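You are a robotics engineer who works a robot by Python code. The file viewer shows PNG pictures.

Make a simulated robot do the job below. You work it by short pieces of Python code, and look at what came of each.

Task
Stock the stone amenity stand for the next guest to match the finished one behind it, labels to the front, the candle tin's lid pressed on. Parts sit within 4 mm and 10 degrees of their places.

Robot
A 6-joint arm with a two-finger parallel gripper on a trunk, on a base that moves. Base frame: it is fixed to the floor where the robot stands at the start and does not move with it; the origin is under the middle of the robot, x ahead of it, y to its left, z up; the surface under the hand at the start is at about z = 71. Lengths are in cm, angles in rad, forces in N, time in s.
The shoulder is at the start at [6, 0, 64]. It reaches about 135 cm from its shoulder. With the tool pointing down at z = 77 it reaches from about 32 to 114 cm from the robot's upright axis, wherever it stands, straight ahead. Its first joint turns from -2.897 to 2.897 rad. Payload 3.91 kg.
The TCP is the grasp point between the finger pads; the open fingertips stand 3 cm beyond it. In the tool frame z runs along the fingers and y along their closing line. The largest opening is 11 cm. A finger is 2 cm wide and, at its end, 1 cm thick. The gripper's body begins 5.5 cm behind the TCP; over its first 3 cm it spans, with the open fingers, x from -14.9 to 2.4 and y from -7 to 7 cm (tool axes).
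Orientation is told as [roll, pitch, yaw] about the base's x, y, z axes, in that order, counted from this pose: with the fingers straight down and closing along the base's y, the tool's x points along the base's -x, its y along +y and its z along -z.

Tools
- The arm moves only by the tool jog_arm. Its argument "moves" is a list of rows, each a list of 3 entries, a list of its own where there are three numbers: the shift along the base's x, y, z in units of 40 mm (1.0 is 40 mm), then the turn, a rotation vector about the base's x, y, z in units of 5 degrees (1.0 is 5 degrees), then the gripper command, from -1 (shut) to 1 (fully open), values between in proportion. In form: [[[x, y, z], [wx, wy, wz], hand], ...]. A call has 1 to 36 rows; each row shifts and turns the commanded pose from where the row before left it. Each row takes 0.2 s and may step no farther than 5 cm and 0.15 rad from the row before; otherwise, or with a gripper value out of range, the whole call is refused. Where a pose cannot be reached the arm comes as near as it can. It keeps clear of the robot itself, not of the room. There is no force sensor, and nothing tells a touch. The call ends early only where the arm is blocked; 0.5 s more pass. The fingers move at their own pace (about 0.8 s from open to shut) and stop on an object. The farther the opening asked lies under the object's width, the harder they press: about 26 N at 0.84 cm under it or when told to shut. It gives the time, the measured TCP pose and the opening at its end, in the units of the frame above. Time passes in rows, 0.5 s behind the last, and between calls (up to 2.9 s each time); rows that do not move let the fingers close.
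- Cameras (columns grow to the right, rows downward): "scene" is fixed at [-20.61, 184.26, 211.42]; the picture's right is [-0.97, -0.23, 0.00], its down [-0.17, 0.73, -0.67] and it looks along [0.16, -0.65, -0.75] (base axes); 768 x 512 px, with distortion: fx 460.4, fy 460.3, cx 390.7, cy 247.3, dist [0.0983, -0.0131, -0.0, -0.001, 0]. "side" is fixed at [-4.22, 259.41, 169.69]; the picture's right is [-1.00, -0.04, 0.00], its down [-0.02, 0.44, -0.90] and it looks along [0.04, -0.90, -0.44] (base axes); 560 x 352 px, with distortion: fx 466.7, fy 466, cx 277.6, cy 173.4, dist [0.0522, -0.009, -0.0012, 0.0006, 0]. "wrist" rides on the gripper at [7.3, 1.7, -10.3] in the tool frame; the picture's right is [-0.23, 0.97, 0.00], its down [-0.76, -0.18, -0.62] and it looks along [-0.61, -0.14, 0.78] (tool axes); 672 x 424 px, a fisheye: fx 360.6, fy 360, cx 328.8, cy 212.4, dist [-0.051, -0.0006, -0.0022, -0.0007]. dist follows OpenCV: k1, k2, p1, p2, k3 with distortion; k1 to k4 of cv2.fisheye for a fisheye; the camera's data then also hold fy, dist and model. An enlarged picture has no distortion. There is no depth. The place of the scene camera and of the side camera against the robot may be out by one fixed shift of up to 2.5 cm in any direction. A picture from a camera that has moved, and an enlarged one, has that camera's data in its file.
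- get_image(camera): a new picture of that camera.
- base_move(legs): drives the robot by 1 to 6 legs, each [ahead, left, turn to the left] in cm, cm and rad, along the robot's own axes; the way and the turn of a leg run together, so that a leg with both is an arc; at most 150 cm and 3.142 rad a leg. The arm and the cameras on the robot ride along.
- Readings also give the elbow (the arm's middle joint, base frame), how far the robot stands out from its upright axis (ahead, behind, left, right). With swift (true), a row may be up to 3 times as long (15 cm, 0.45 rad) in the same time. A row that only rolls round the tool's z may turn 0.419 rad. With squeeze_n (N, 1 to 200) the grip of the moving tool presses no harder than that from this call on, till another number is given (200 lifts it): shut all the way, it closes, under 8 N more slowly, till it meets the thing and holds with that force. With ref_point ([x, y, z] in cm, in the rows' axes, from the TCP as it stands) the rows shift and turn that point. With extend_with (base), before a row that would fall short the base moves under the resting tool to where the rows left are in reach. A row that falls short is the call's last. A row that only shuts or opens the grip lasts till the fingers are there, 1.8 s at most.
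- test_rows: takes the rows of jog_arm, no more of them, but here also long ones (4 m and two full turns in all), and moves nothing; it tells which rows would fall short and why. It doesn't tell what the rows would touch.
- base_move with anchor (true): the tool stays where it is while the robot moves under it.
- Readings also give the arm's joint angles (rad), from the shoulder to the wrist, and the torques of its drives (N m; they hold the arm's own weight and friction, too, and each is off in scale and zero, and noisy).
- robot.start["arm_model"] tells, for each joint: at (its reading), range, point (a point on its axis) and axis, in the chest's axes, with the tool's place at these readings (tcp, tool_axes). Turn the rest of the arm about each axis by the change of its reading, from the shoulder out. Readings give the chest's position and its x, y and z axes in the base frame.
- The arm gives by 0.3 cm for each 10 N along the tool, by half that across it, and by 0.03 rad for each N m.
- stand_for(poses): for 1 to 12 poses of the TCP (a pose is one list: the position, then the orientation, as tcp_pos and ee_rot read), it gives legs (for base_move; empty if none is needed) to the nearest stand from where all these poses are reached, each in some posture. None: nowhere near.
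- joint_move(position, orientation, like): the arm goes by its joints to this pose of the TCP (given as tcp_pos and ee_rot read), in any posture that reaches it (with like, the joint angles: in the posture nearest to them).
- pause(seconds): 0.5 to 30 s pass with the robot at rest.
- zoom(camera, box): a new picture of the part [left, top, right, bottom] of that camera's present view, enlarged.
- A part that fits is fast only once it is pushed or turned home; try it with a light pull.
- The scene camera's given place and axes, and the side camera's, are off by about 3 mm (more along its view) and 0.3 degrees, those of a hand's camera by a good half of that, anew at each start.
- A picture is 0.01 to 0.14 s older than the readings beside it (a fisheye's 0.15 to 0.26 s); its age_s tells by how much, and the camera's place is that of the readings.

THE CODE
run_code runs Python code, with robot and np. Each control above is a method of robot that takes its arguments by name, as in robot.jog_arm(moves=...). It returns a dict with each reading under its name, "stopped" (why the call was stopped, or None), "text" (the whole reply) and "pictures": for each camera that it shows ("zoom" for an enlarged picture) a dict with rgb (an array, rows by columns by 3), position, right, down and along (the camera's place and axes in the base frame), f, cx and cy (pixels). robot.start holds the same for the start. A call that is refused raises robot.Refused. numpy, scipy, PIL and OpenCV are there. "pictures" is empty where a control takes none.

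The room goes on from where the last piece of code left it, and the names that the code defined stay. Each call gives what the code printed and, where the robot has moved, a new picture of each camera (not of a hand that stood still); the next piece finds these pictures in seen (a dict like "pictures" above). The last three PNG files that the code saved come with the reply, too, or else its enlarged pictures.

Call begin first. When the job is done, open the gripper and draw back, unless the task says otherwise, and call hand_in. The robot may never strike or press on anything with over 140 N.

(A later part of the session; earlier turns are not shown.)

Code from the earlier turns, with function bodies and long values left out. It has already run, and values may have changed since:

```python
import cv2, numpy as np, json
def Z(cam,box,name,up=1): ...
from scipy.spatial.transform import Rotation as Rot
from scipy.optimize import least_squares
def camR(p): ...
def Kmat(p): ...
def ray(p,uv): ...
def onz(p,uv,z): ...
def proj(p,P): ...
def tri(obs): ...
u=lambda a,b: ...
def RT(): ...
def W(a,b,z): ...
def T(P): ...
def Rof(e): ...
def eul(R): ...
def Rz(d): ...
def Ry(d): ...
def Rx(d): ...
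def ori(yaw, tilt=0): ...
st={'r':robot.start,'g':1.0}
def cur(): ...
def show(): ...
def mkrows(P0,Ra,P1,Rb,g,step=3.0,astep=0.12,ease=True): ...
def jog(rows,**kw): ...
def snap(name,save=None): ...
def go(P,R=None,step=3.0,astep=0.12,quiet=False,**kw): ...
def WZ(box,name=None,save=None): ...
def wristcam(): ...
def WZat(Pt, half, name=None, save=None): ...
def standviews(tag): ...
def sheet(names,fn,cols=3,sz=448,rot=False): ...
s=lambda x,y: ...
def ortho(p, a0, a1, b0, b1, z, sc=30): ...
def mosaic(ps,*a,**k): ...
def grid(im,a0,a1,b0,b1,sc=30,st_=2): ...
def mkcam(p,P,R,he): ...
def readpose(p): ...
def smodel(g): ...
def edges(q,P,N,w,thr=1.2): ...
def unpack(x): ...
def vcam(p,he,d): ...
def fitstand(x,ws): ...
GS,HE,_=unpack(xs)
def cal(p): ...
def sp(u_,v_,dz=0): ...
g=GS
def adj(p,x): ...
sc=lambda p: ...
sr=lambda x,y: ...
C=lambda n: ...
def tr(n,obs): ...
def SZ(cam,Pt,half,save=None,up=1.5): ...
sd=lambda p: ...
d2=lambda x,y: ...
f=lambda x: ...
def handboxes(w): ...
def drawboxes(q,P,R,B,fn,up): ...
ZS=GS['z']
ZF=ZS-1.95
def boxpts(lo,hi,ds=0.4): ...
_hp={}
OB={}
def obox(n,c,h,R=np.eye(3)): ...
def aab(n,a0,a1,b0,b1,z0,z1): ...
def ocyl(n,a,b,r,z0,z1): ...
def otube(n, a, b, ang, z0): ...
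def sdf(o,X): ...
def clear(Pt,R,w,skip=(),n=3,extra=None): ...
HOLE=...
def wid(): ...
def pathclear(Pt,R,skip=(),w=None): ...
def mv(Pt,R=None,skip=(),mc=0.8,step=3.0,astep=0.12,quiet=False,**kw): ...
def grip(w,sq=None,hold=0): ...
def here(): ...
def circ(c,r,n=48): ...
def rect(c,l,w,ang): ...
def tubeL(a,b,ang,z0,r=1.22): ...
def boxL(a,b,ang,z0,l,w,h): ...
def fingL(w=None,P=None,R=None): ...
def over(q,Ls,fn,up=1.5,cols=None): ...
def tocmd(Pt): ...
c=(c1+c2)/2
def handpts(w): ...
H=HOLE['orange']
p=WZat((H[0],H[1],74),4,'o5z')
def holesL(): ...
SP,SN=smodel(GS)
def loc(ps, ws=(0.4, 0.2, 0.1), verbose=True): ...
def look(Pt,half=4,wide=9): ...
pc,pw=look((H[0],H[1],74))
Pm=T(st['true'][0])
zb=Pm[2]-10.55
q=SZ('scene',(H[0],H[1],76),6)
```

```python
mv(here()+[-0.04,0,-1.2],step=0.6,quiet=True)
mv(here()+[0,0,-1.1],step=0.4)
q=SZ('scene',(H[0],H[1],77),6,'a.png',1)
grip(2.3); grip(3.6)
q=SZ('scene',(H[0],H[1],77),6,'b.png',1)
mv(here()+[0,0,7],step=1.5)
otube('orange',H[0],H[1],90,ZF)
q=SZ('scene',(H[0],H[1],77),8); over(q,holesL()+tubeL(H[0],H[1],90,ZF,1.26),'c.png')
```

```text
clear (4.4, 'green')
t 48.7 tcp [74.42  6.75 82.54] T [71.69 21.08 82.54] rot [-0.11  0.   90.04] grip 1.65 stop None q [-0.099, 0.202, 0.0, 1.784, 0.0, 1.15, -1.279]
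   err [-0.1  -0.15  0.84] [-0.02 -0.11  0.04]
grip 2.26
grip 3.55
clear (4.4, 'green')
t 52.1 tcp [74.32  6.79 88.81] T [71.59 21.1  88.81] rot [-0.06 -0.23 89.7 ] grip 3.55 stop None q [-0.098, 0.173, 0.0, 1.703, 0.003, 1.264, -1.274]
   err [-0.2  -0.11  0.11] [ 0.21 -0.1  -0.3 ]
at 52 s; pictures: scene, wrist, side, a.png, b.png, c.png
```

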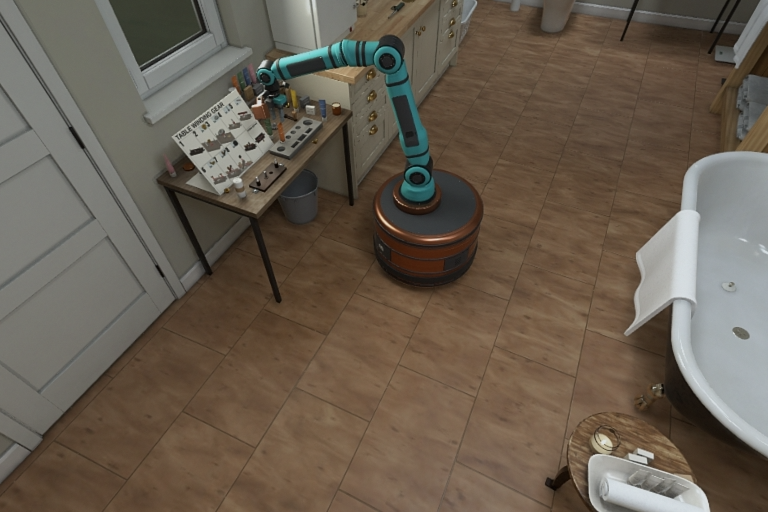

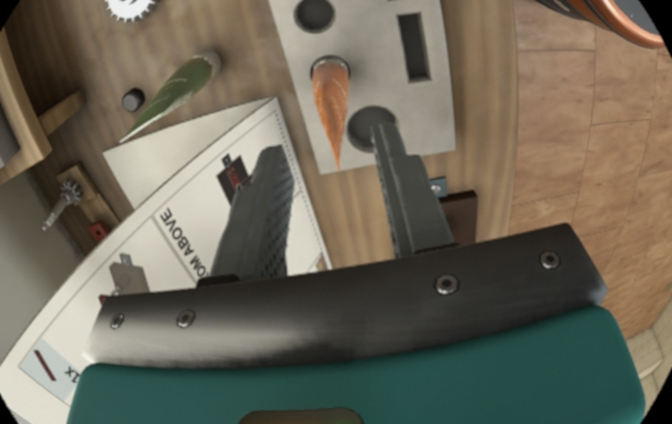

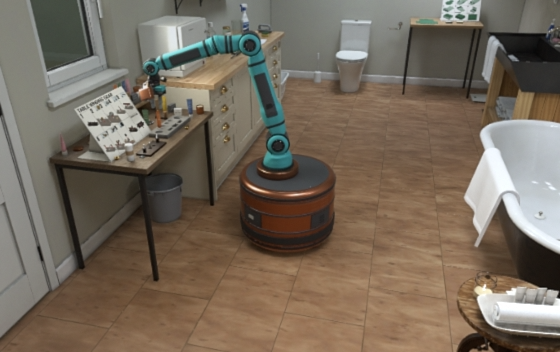

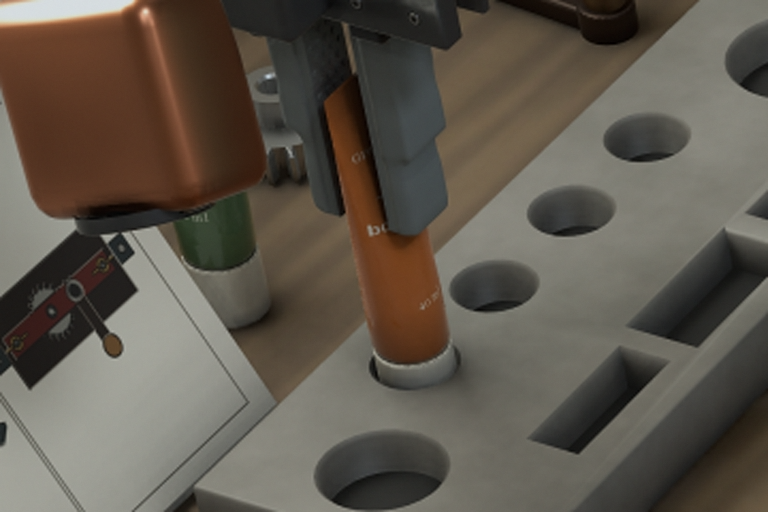

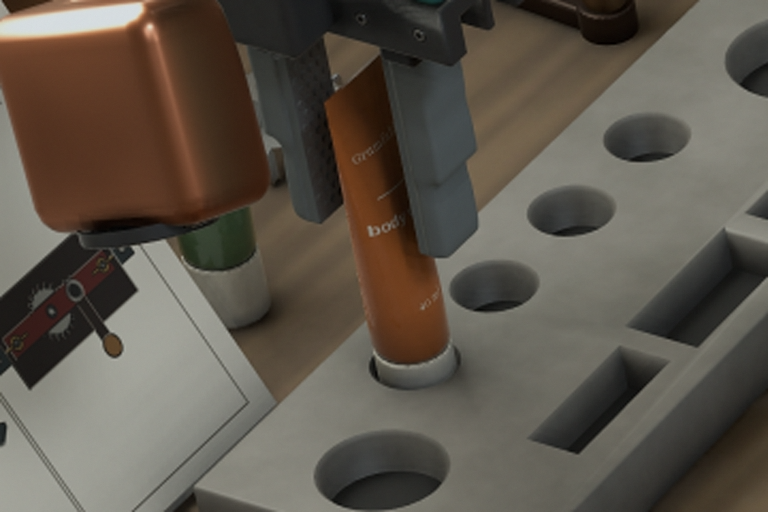

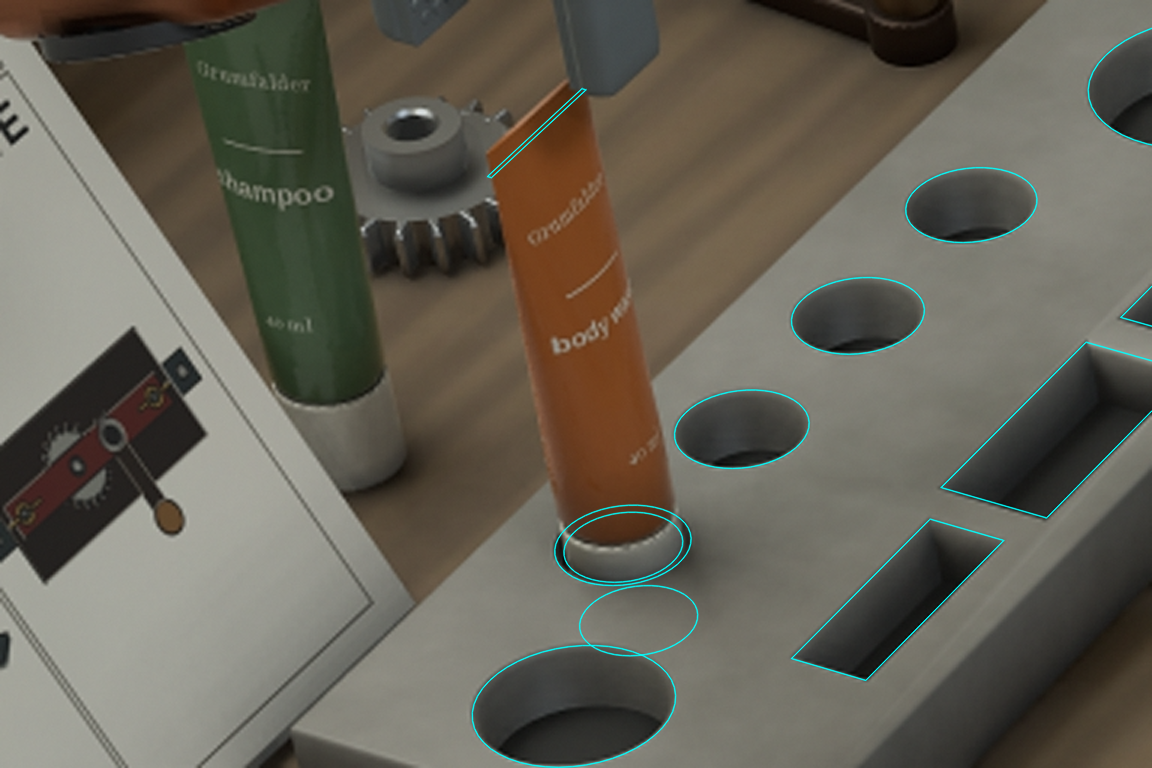

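```python
ZT=70.8; ZF=71.9; otube('orange',H[0],H[1],90,ZF)
mv(here()+[0,0,4],quiet=True)
grip(4.4)
mv([81.4,-15.3,92],ori(78),quiet=True)
mv([81.4,-15.3,83],ori(78))
p=WZat((81.46,-15.3,74),5,'b1z'); pc=cal(p)
over(pc,boxL(81.4,-15.3,78,ZT,5.66,2.3,4.8)+fingL(wid(),*readpose(p)),'a.png')
q=SZ('scene',(81.46,-15.3,79),9,'b.png')
```

```text
grip 4.37
clear (4.5, 'bath')
t 59.0 tcp [ 76.75 -30.69  82.97] T [ 81.25 -15.2   82.97] rot [ 0.17 -0.4  77.83] grip 4.37 stop None q [0.412, 0.333, 0.0, 1.59, 0.005, 1.218, -1.576]
   err [-0.13  0.13 -0.03] [ 0.44 -0.   -0.16]
at 59 s; pictures: scene, wrist, side, a.png, b.png
```

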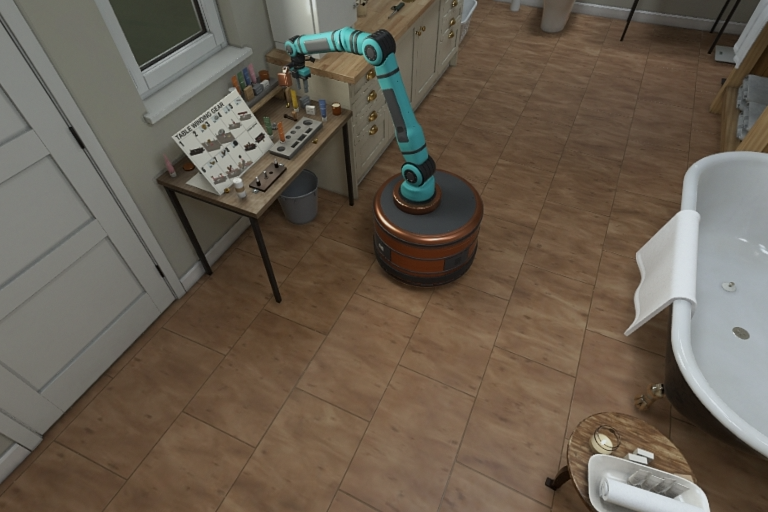

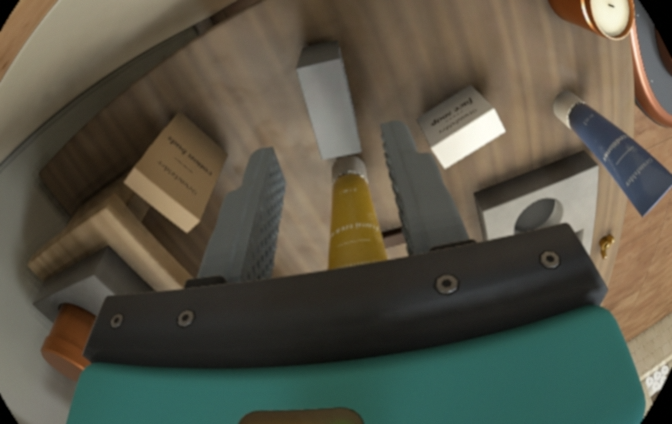

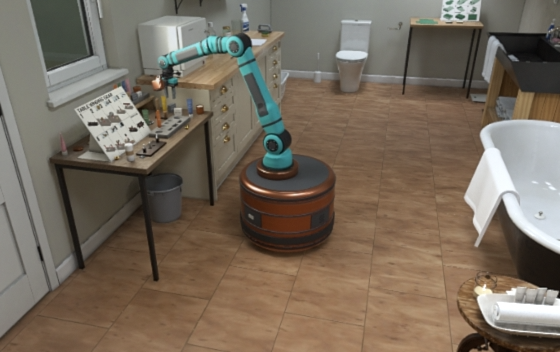

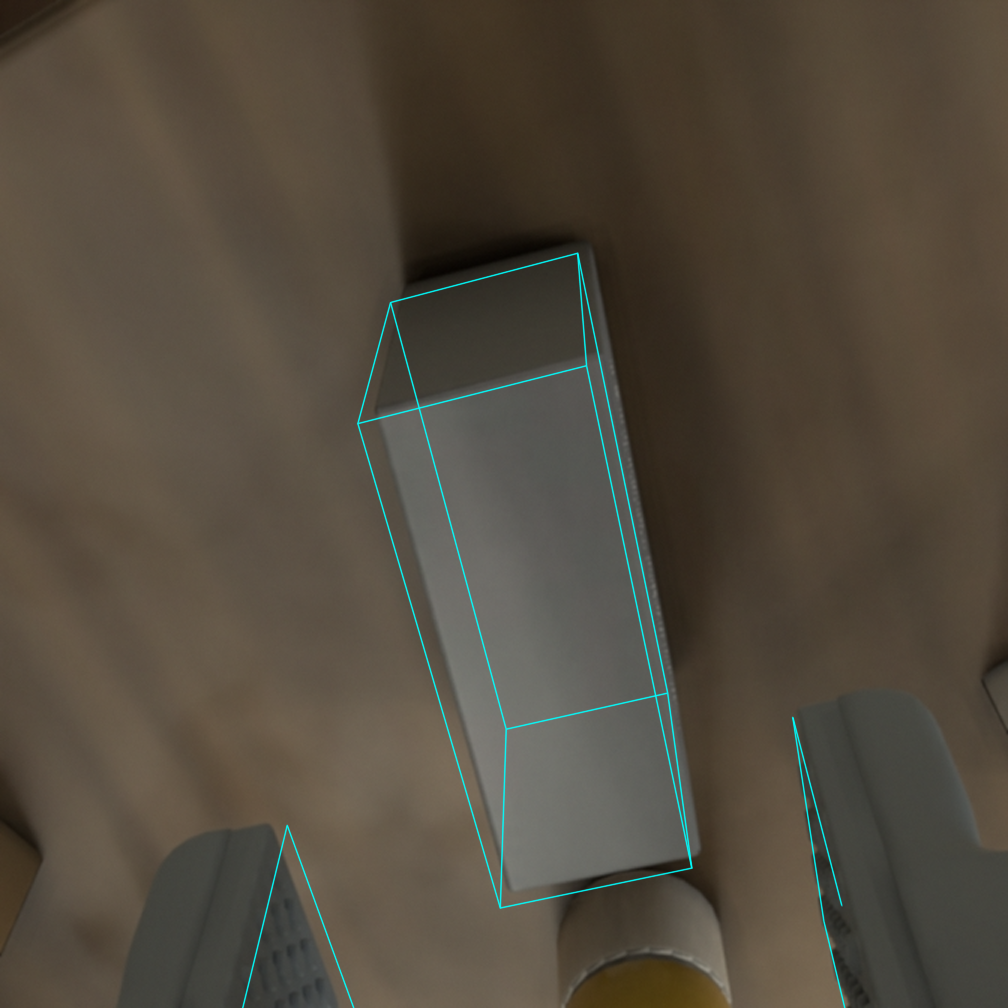

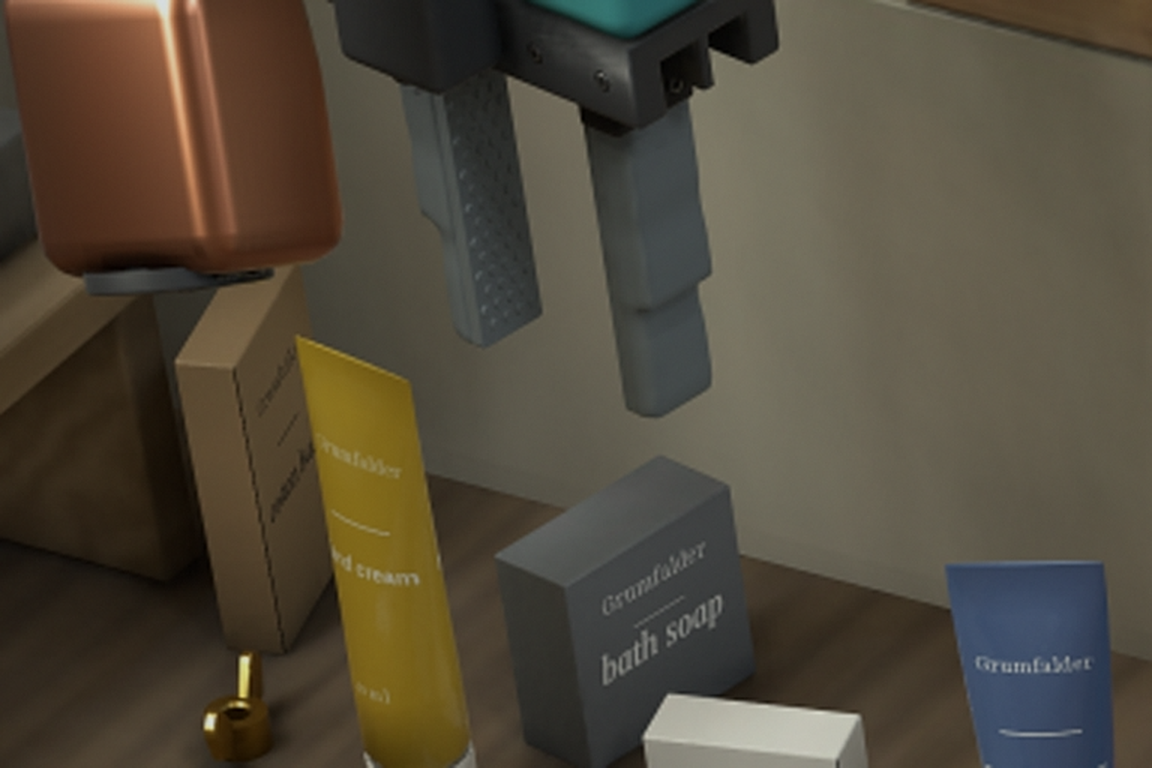

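```python
def boxC(x,z0):
    a,b,ang,l,w,h=x; return np.vstack([rect((a,b,z0),l/2,w/2,ang)[:4],rect((a,b,z0+h),l/2,w/2,ang)[:4]])
def fitbox(q,x0,px,z0,up=1.5):
    px=(np.array(px,float)+.5)/up-.5; uv=proj(q,boxC(x0,z0)@RT().T); ix=[int(np.argmin(np.linalg.norm(uv-k,axis=1))) for k in px]
    f=lambda x:np.r_[(proj(q,boxC(x,z0)[ix]@RT().T)-px).ravel(),(x[3:]-np.array(x0[3:]))/0.15]
    r=least_squares(f,np.array(x0,float)); print('box',r.x,ix,'res',np.abs(r.fun).max().round(1)); return r.x
xb=fitbox(pc,[81.4,-15.3,78,5.66,2.3,4.8],[(375,411),(599,352),(700,852),(509,892),(405,284),(591,241)],ZT)
tg=np.r_[tocmd([xb[0],xb[1],0])[:2],77.0]; print(tg)
obox('bath',[xb[0],xb[1],73.2],[2.83,1.16,2.42],Rz(xb[2]))
mv([tg[0],tg[1],80],ori(xb[2]),skip=['bath'],step=1.5)
q=SZ('side',(81.46,-15.3,82),12,'b.png',2)
q=SZ('scene',(81.46,-20,84),12,'c.png')
```

```text
box [ 81.19 -15.44  77.64   5.52   2.24   4.94] [6, 5, 4, 7, 2, 1] res 1.7
[ 81.34 -15.55  77.  ]
clear (2.2, 'counter')
t 60.1 tcp [ 76.56 -31.02  80.15] T [ 81.13 -15.56  80.15] rot [ 0.17 -0.4  77.83] grip 4.37 stop None q [0.417, 0.347, 0.0, 1.625, 0.005, 1.169, -1.581]
   err [-0.21  0.03  0.15] [ 0.44 -0.    0.2 ]
at 60 s; pictures: scene, wrist, side, b.png, c.png
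```

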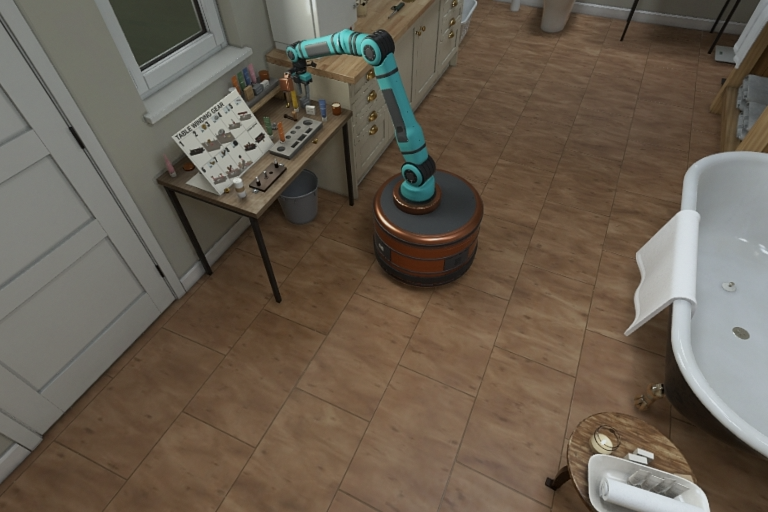

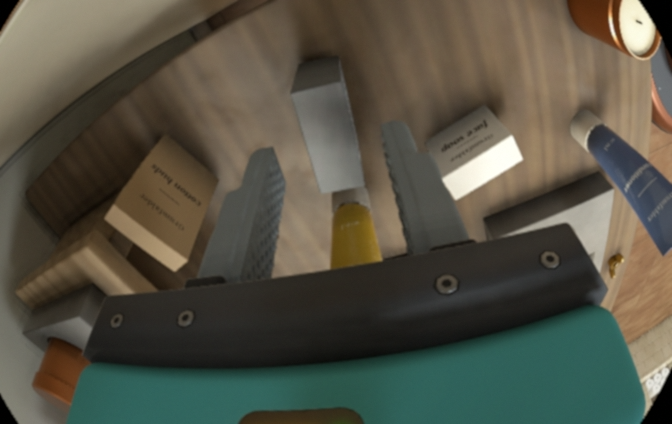

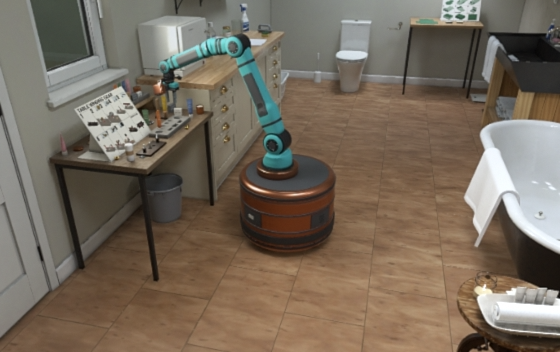

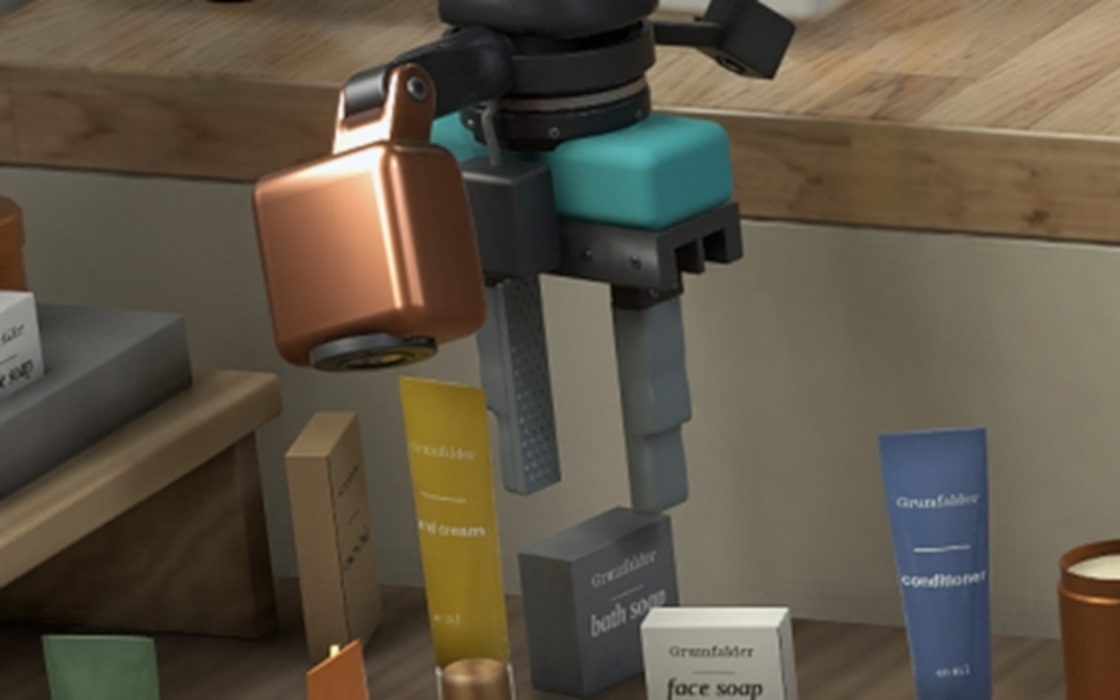

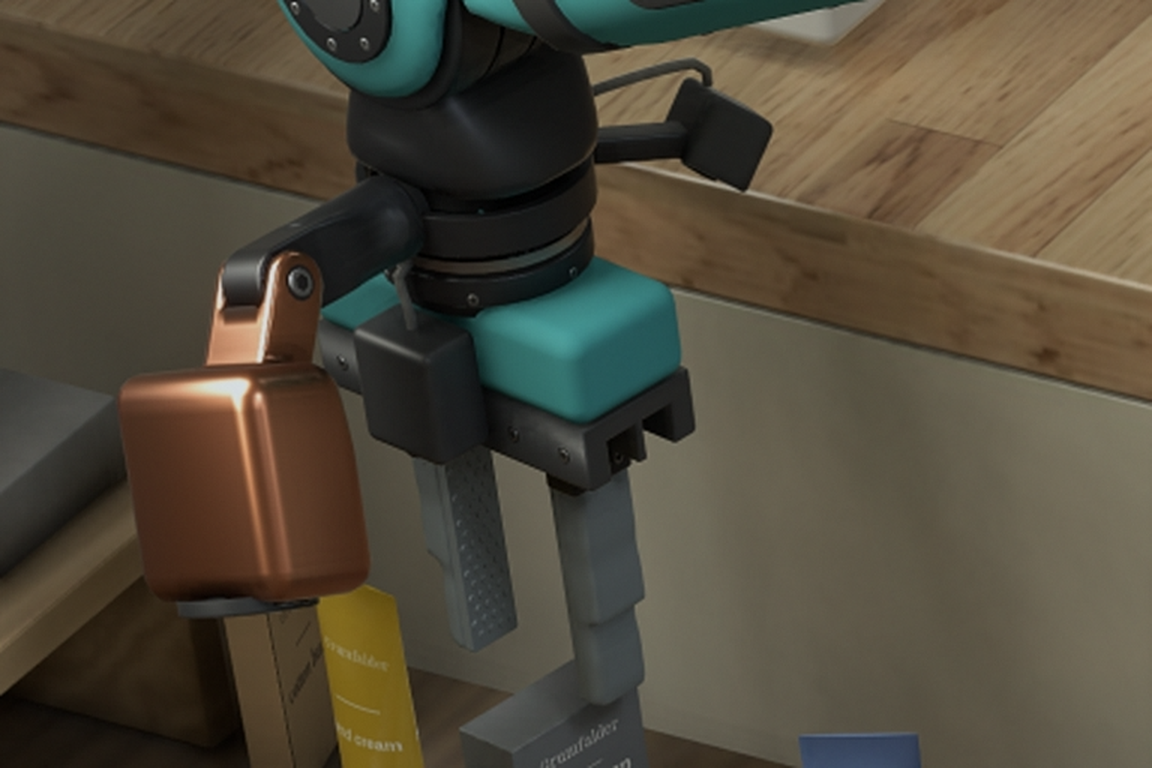

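```python
mv([tg[0],tg[1],77.1],skip=['bath'],step=1.0)
grip(3.0); grip(0,sq=12,hold=2)
zg=cur()[0][2]; print('zg',zg)
p=WZat((xb[0],xb[1],74),5,'b2z'); pc=cal(p)
over(pc,boxL(xb[0],xb[1],xb[2],ZT,*xb[3:]),'a.png')
del OB['bath']
mv(here()+[0,0,3],step=1.0,quiet=True)
mv(here()*[1,1,0]+[0,0,93],step=2.5)
q=SZ('scene',(81.46,-12,82),12,'c.png')
```

```text
clear (1.5, 'counter')
t 61.3 tcp [ 76.58 -31.03  77.27] T [ 81.15 -15.56  77.27] rot [ 0.17 -0.4  77.83] grip 4.37 stop None q [0.417, 0.365, 0.0, 1.655, 0.005, 1.121, -1.581]
   err [-0.19  0.02  0.17] [ 0.44 -0.    0.2 ]
grip 3.15
grip 2.2
zg 77.29
clear (2.3, 'counter')
t 67.2 tcp [ 76.65 -31.12  93.16] T [ 81.23 -15.64  93.16] rot [ 0.11 -0.17 77.32] grip 2.2 stop None q [0.417, 0.3, 0.0, 1.449, 0.003, 1.389, -1.573]
   err [-0.12 -0.07  0.16] [ 0.2   0.04 -0.32]
at 67 s; pictures: scene, wrist, side, a.png, c.png
```

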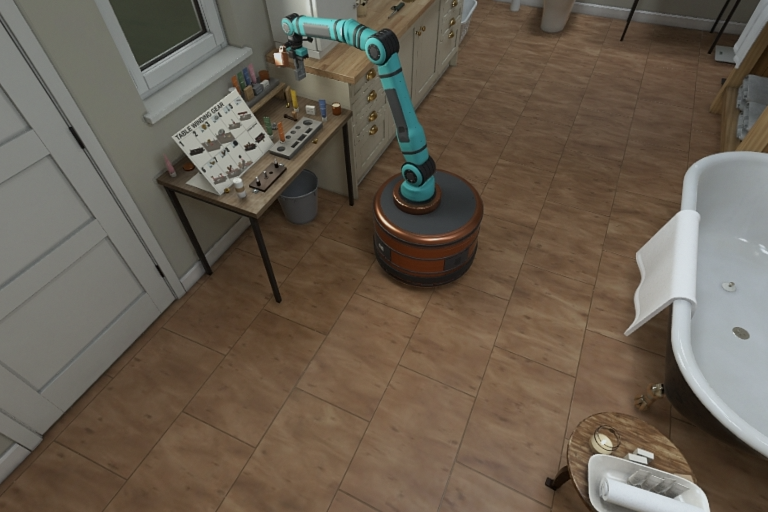

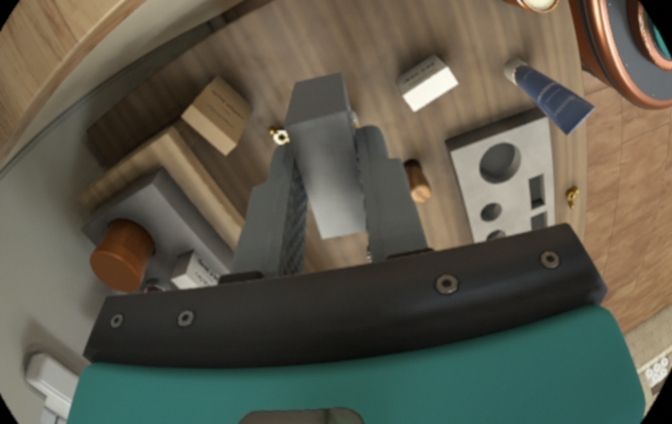

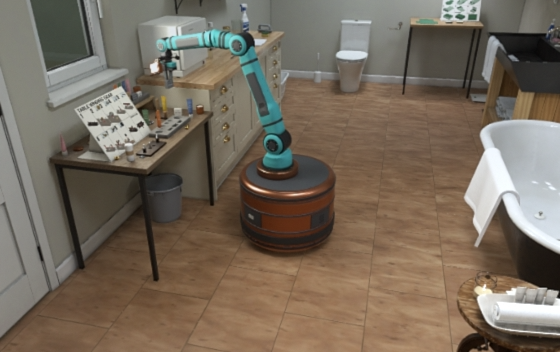

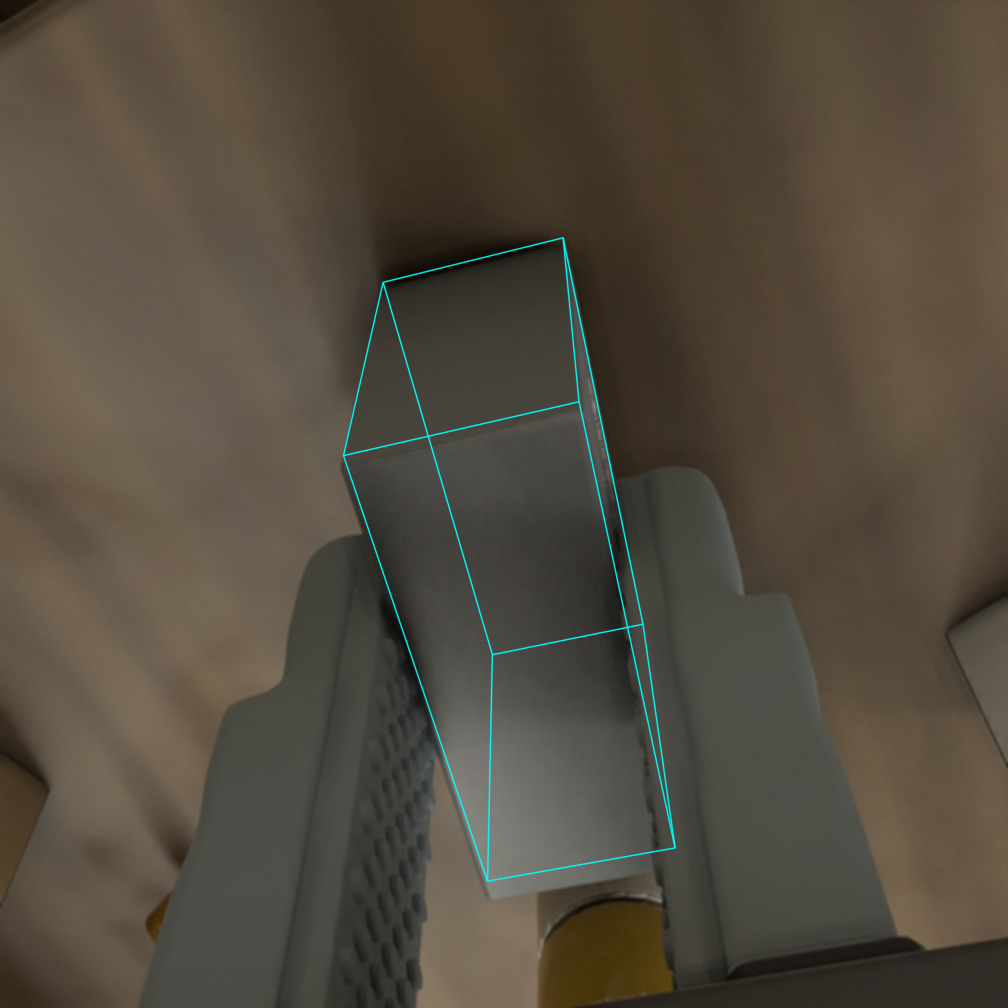

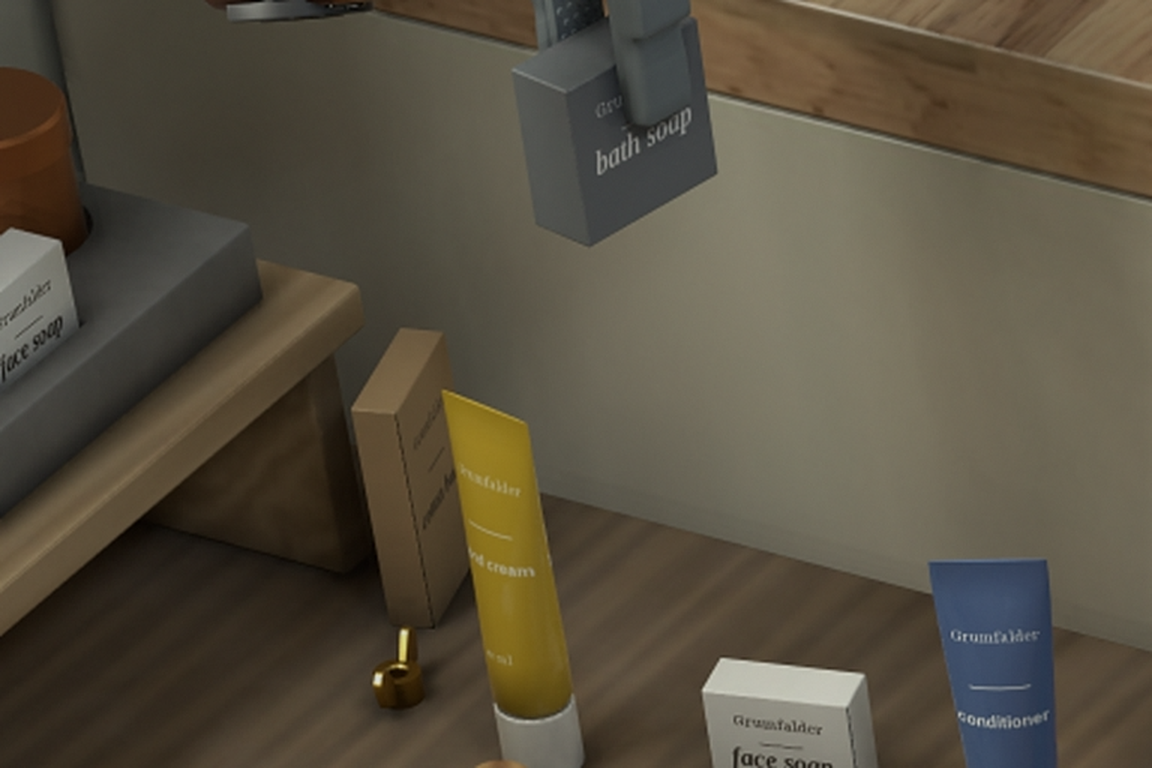

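```python
H=HOLE['bath']; off=zg-ZT
print(clear([H[0],H[1],78.4],ori(90),2.2))
mv([H[0]+0.1,H[1]-0.1,92],ori(90),quiet=True,step=2.5)
mv([H[0]+0.1,H[1]-0.1,ZS+off+0.35],step=2)
pc,pw=look((H[0],H[1],75),4.5)
zb=T(st['true'][0])[2]-off; print(zb)
L=holesL()+boxL(H[0],H[1],90,zb,5.52,2.24,4.94)
over(pc,L,'a.png')
q=SZ('scene',(H[0],H[1],76),6); over(q,L,'b.png')
```

```text
[(1.9, 'orange'), (2.1, 'stand'), (4.7, 'table')]
clear (2.3, 'orange')
t 73.3 tcp [66.69  0.42 80.43] T [65.34 13.37 80.43] rot [ 0.06  0.   89.92] grip 2.2 stop None q [-0.007, 0.087, 0.0, 1.972, 0.002, 1.08, -1.365]
   err [-0.02 -0.19  0.28] [ 0.01  0.06 -0.08]
loc n 159 med 0.34 dT [-0.25  0.17  0.08] drot [-0.11  0.12  0.06]
true tcp [65.09 13.54 80.51] [ 0.2  -0.08 89.88]
74.02136901070229
at 73 s; pictures: scene, wrist, side, a.png, b.png
```

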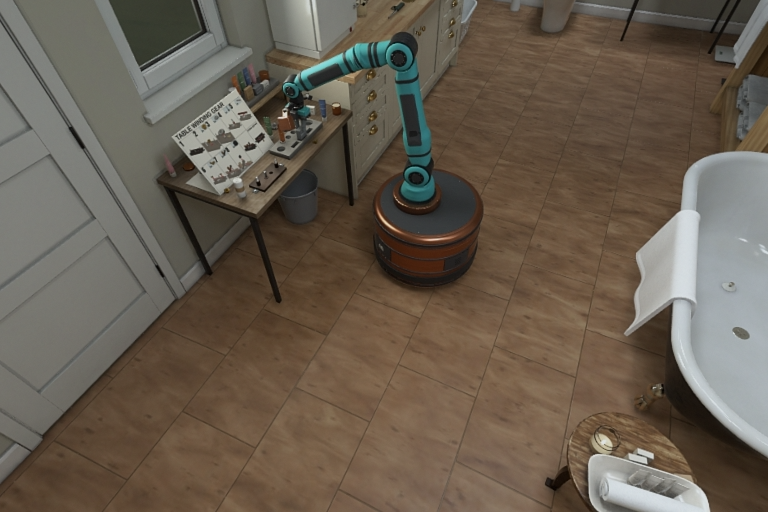

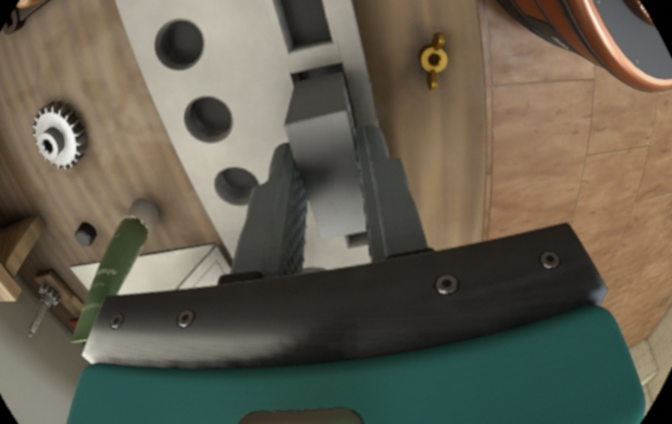

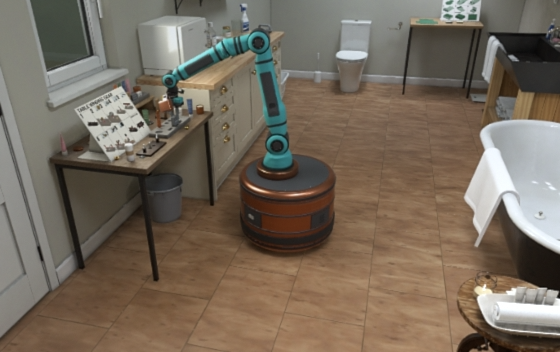

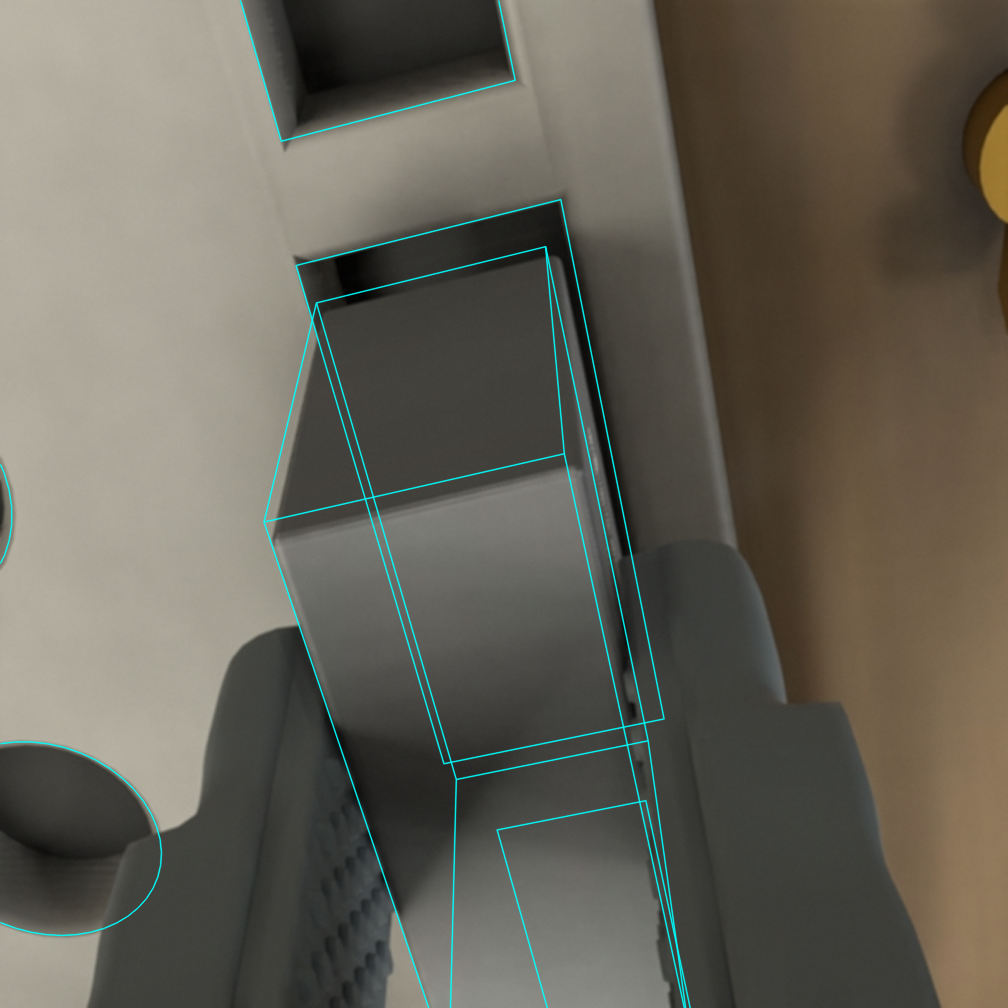

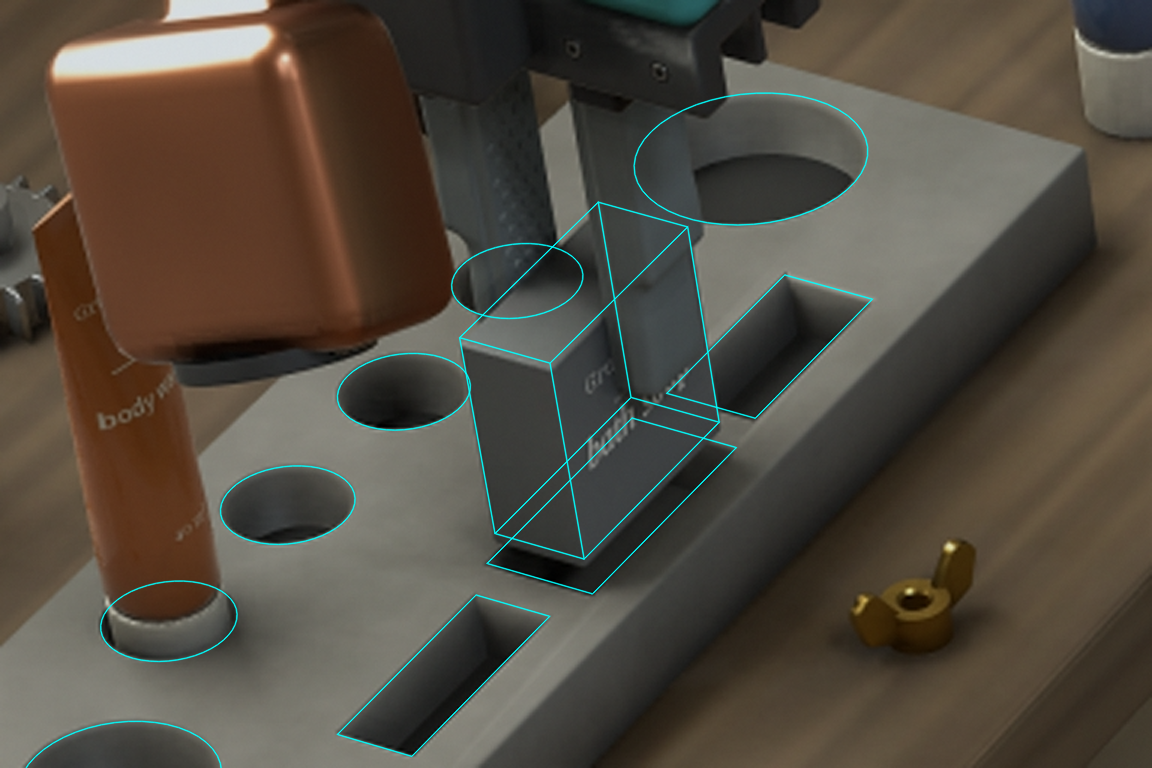

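```python
def ez(): return cur()[0][2]-st['cP'][2]
def lower(d_free,d_max,thr=0.25,skip=(),mc=0.3,dstep=0.2):
    e0=ez(); z0=here()[2]; n=int(np.ceil(d_free/0.7))
    for i in range(n):
        mv(here()-[0,0,d_free/n],step=0.4,quiet=True,skip=skip,mc=mc); print(' dz',round(z0-here()[2],2),'ez',round(ez()-e0,2))
        if ez()-e0>thr+0.05: print('early contact'); return False
    while z0-here()[2]<d_max-1e-6:
        mv(here()-[0,0,dstep],quiet=True,skip=skip,mc=mc); print(' dz',round(z0-here()[2],2),'ez',round(ez()-e0,2))
        if ez()-e0>thr: break
    return True
mv(here()+[0.06,-0.12,0],quiet=True)
ok=lower(1.8,2.2,0.18)
q=SZ('scene',(H[0],H[1],76),6); over(q,holesL()+boxL(H[0],H[1],90,ZF,5.52,2.24,4.94),'b.png'); show()
```

```text
dz 0.6 ez 0.09
 dz 1.2 ez 0.08
 dz 1.8 ez 0.13
 dz 2.0 ez 0.02
 dz 2.2 ez 0.21
t 78.3 tcp [66.51  0.46 78.28] T [65.15 13.37 78.28] rot [ 0.    0.   89.92] grip 2.2 stop None q [-0.007, 0.101, 0.0, 1.995, 0.002, 1.042, -1.367]
at 78 s; pictures: scene, wrist, side, b.png
```

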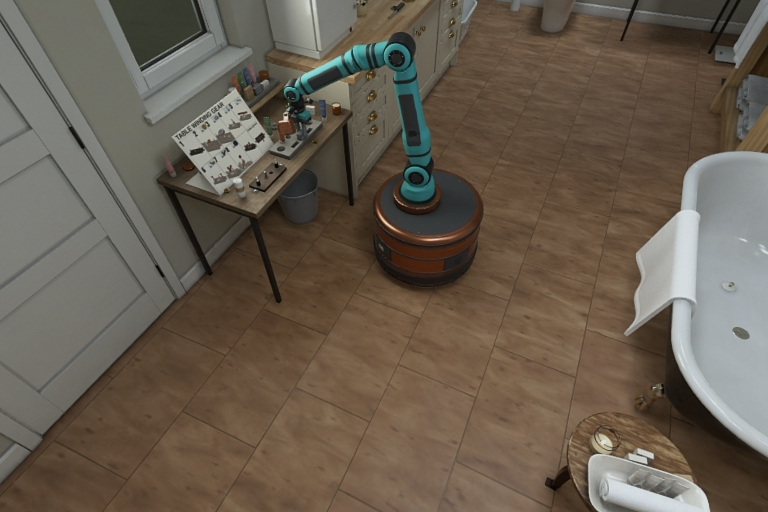

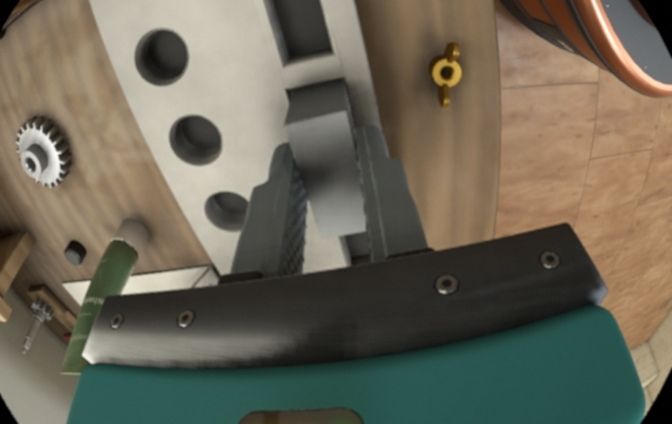

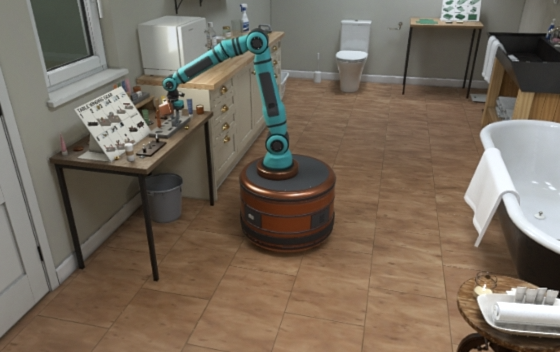

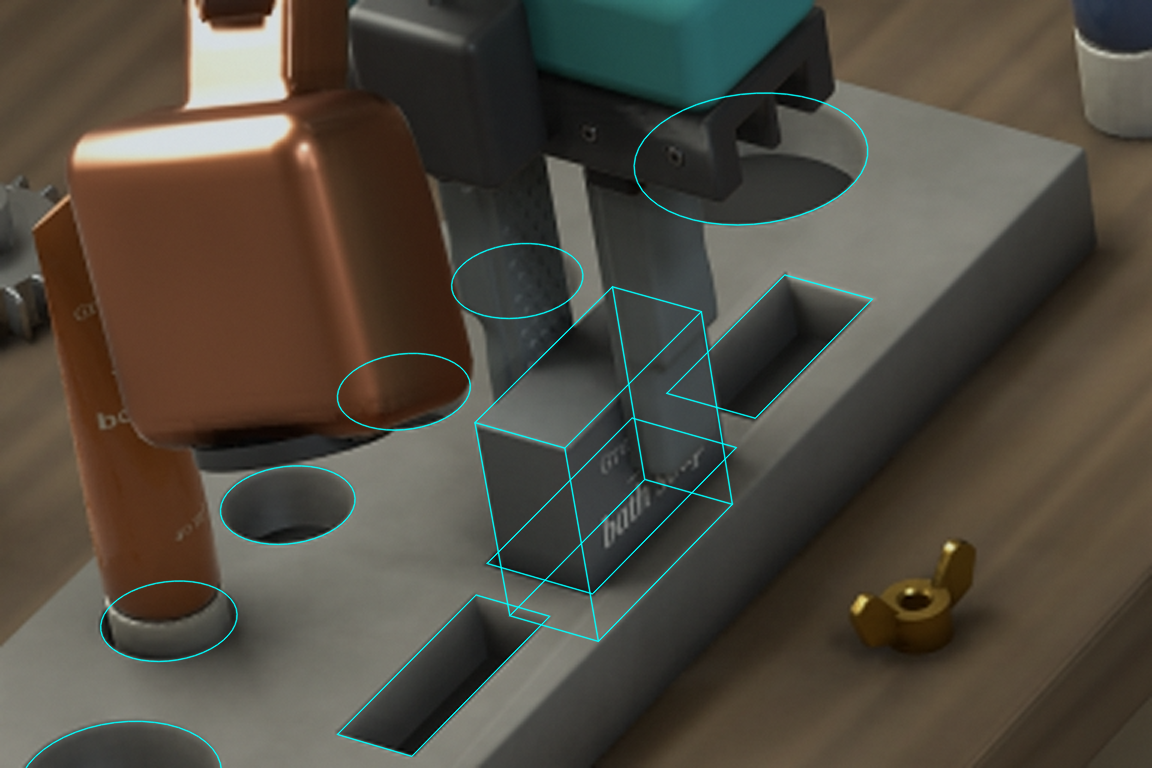

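```python
grip(2.8); grip(3.8)
mv(here()+[0,0,3],step=1.0,quiet=True,mc=0.3); obox('bath',[H[0],H[1],ZF+2.47],[2.8,1.15,2.47],Rz(90))
mv(here()*[1,1,0]+[0,0,92],quiet=True)
q=SZ('scene',(H[0],H[1],76),6); over(q,holesL()+boxL(H[0],H[1],90,ZF,5.52,2.24,4.94),'b.png')
grip(4.5)
mv([64.65,-7.6,92],ori(26),quiet=True)
mv([64.65,-7.6,87.5])
p=WZat((64.65,-7.6,78),5.5,'bl1'); pc=cal(p)
over(pc,tubeL(64.65,-7.6,26,ZT,1.26)+fingL(wid(),*readpose(p)),'a.png')
```

```text
grip 2.83
grip 3.83
grip 4.56
clear (2.4, 'blue')
t 87.7 tcp [ 61.73 -20.08  87.82] T [64.45 -7.71 87.82] rot [-0.06 -0.06 25.52] grip 4.56 stop None q [0.347, 0.023, 0.0, 1.902, 0.002, 1.213, -0.599]
   err [-0.21 -0.07  0.32] [-0.04 -0.07 -0.48]
at 88 s; pictures: scene, wrist, side, b.png, a.png
```

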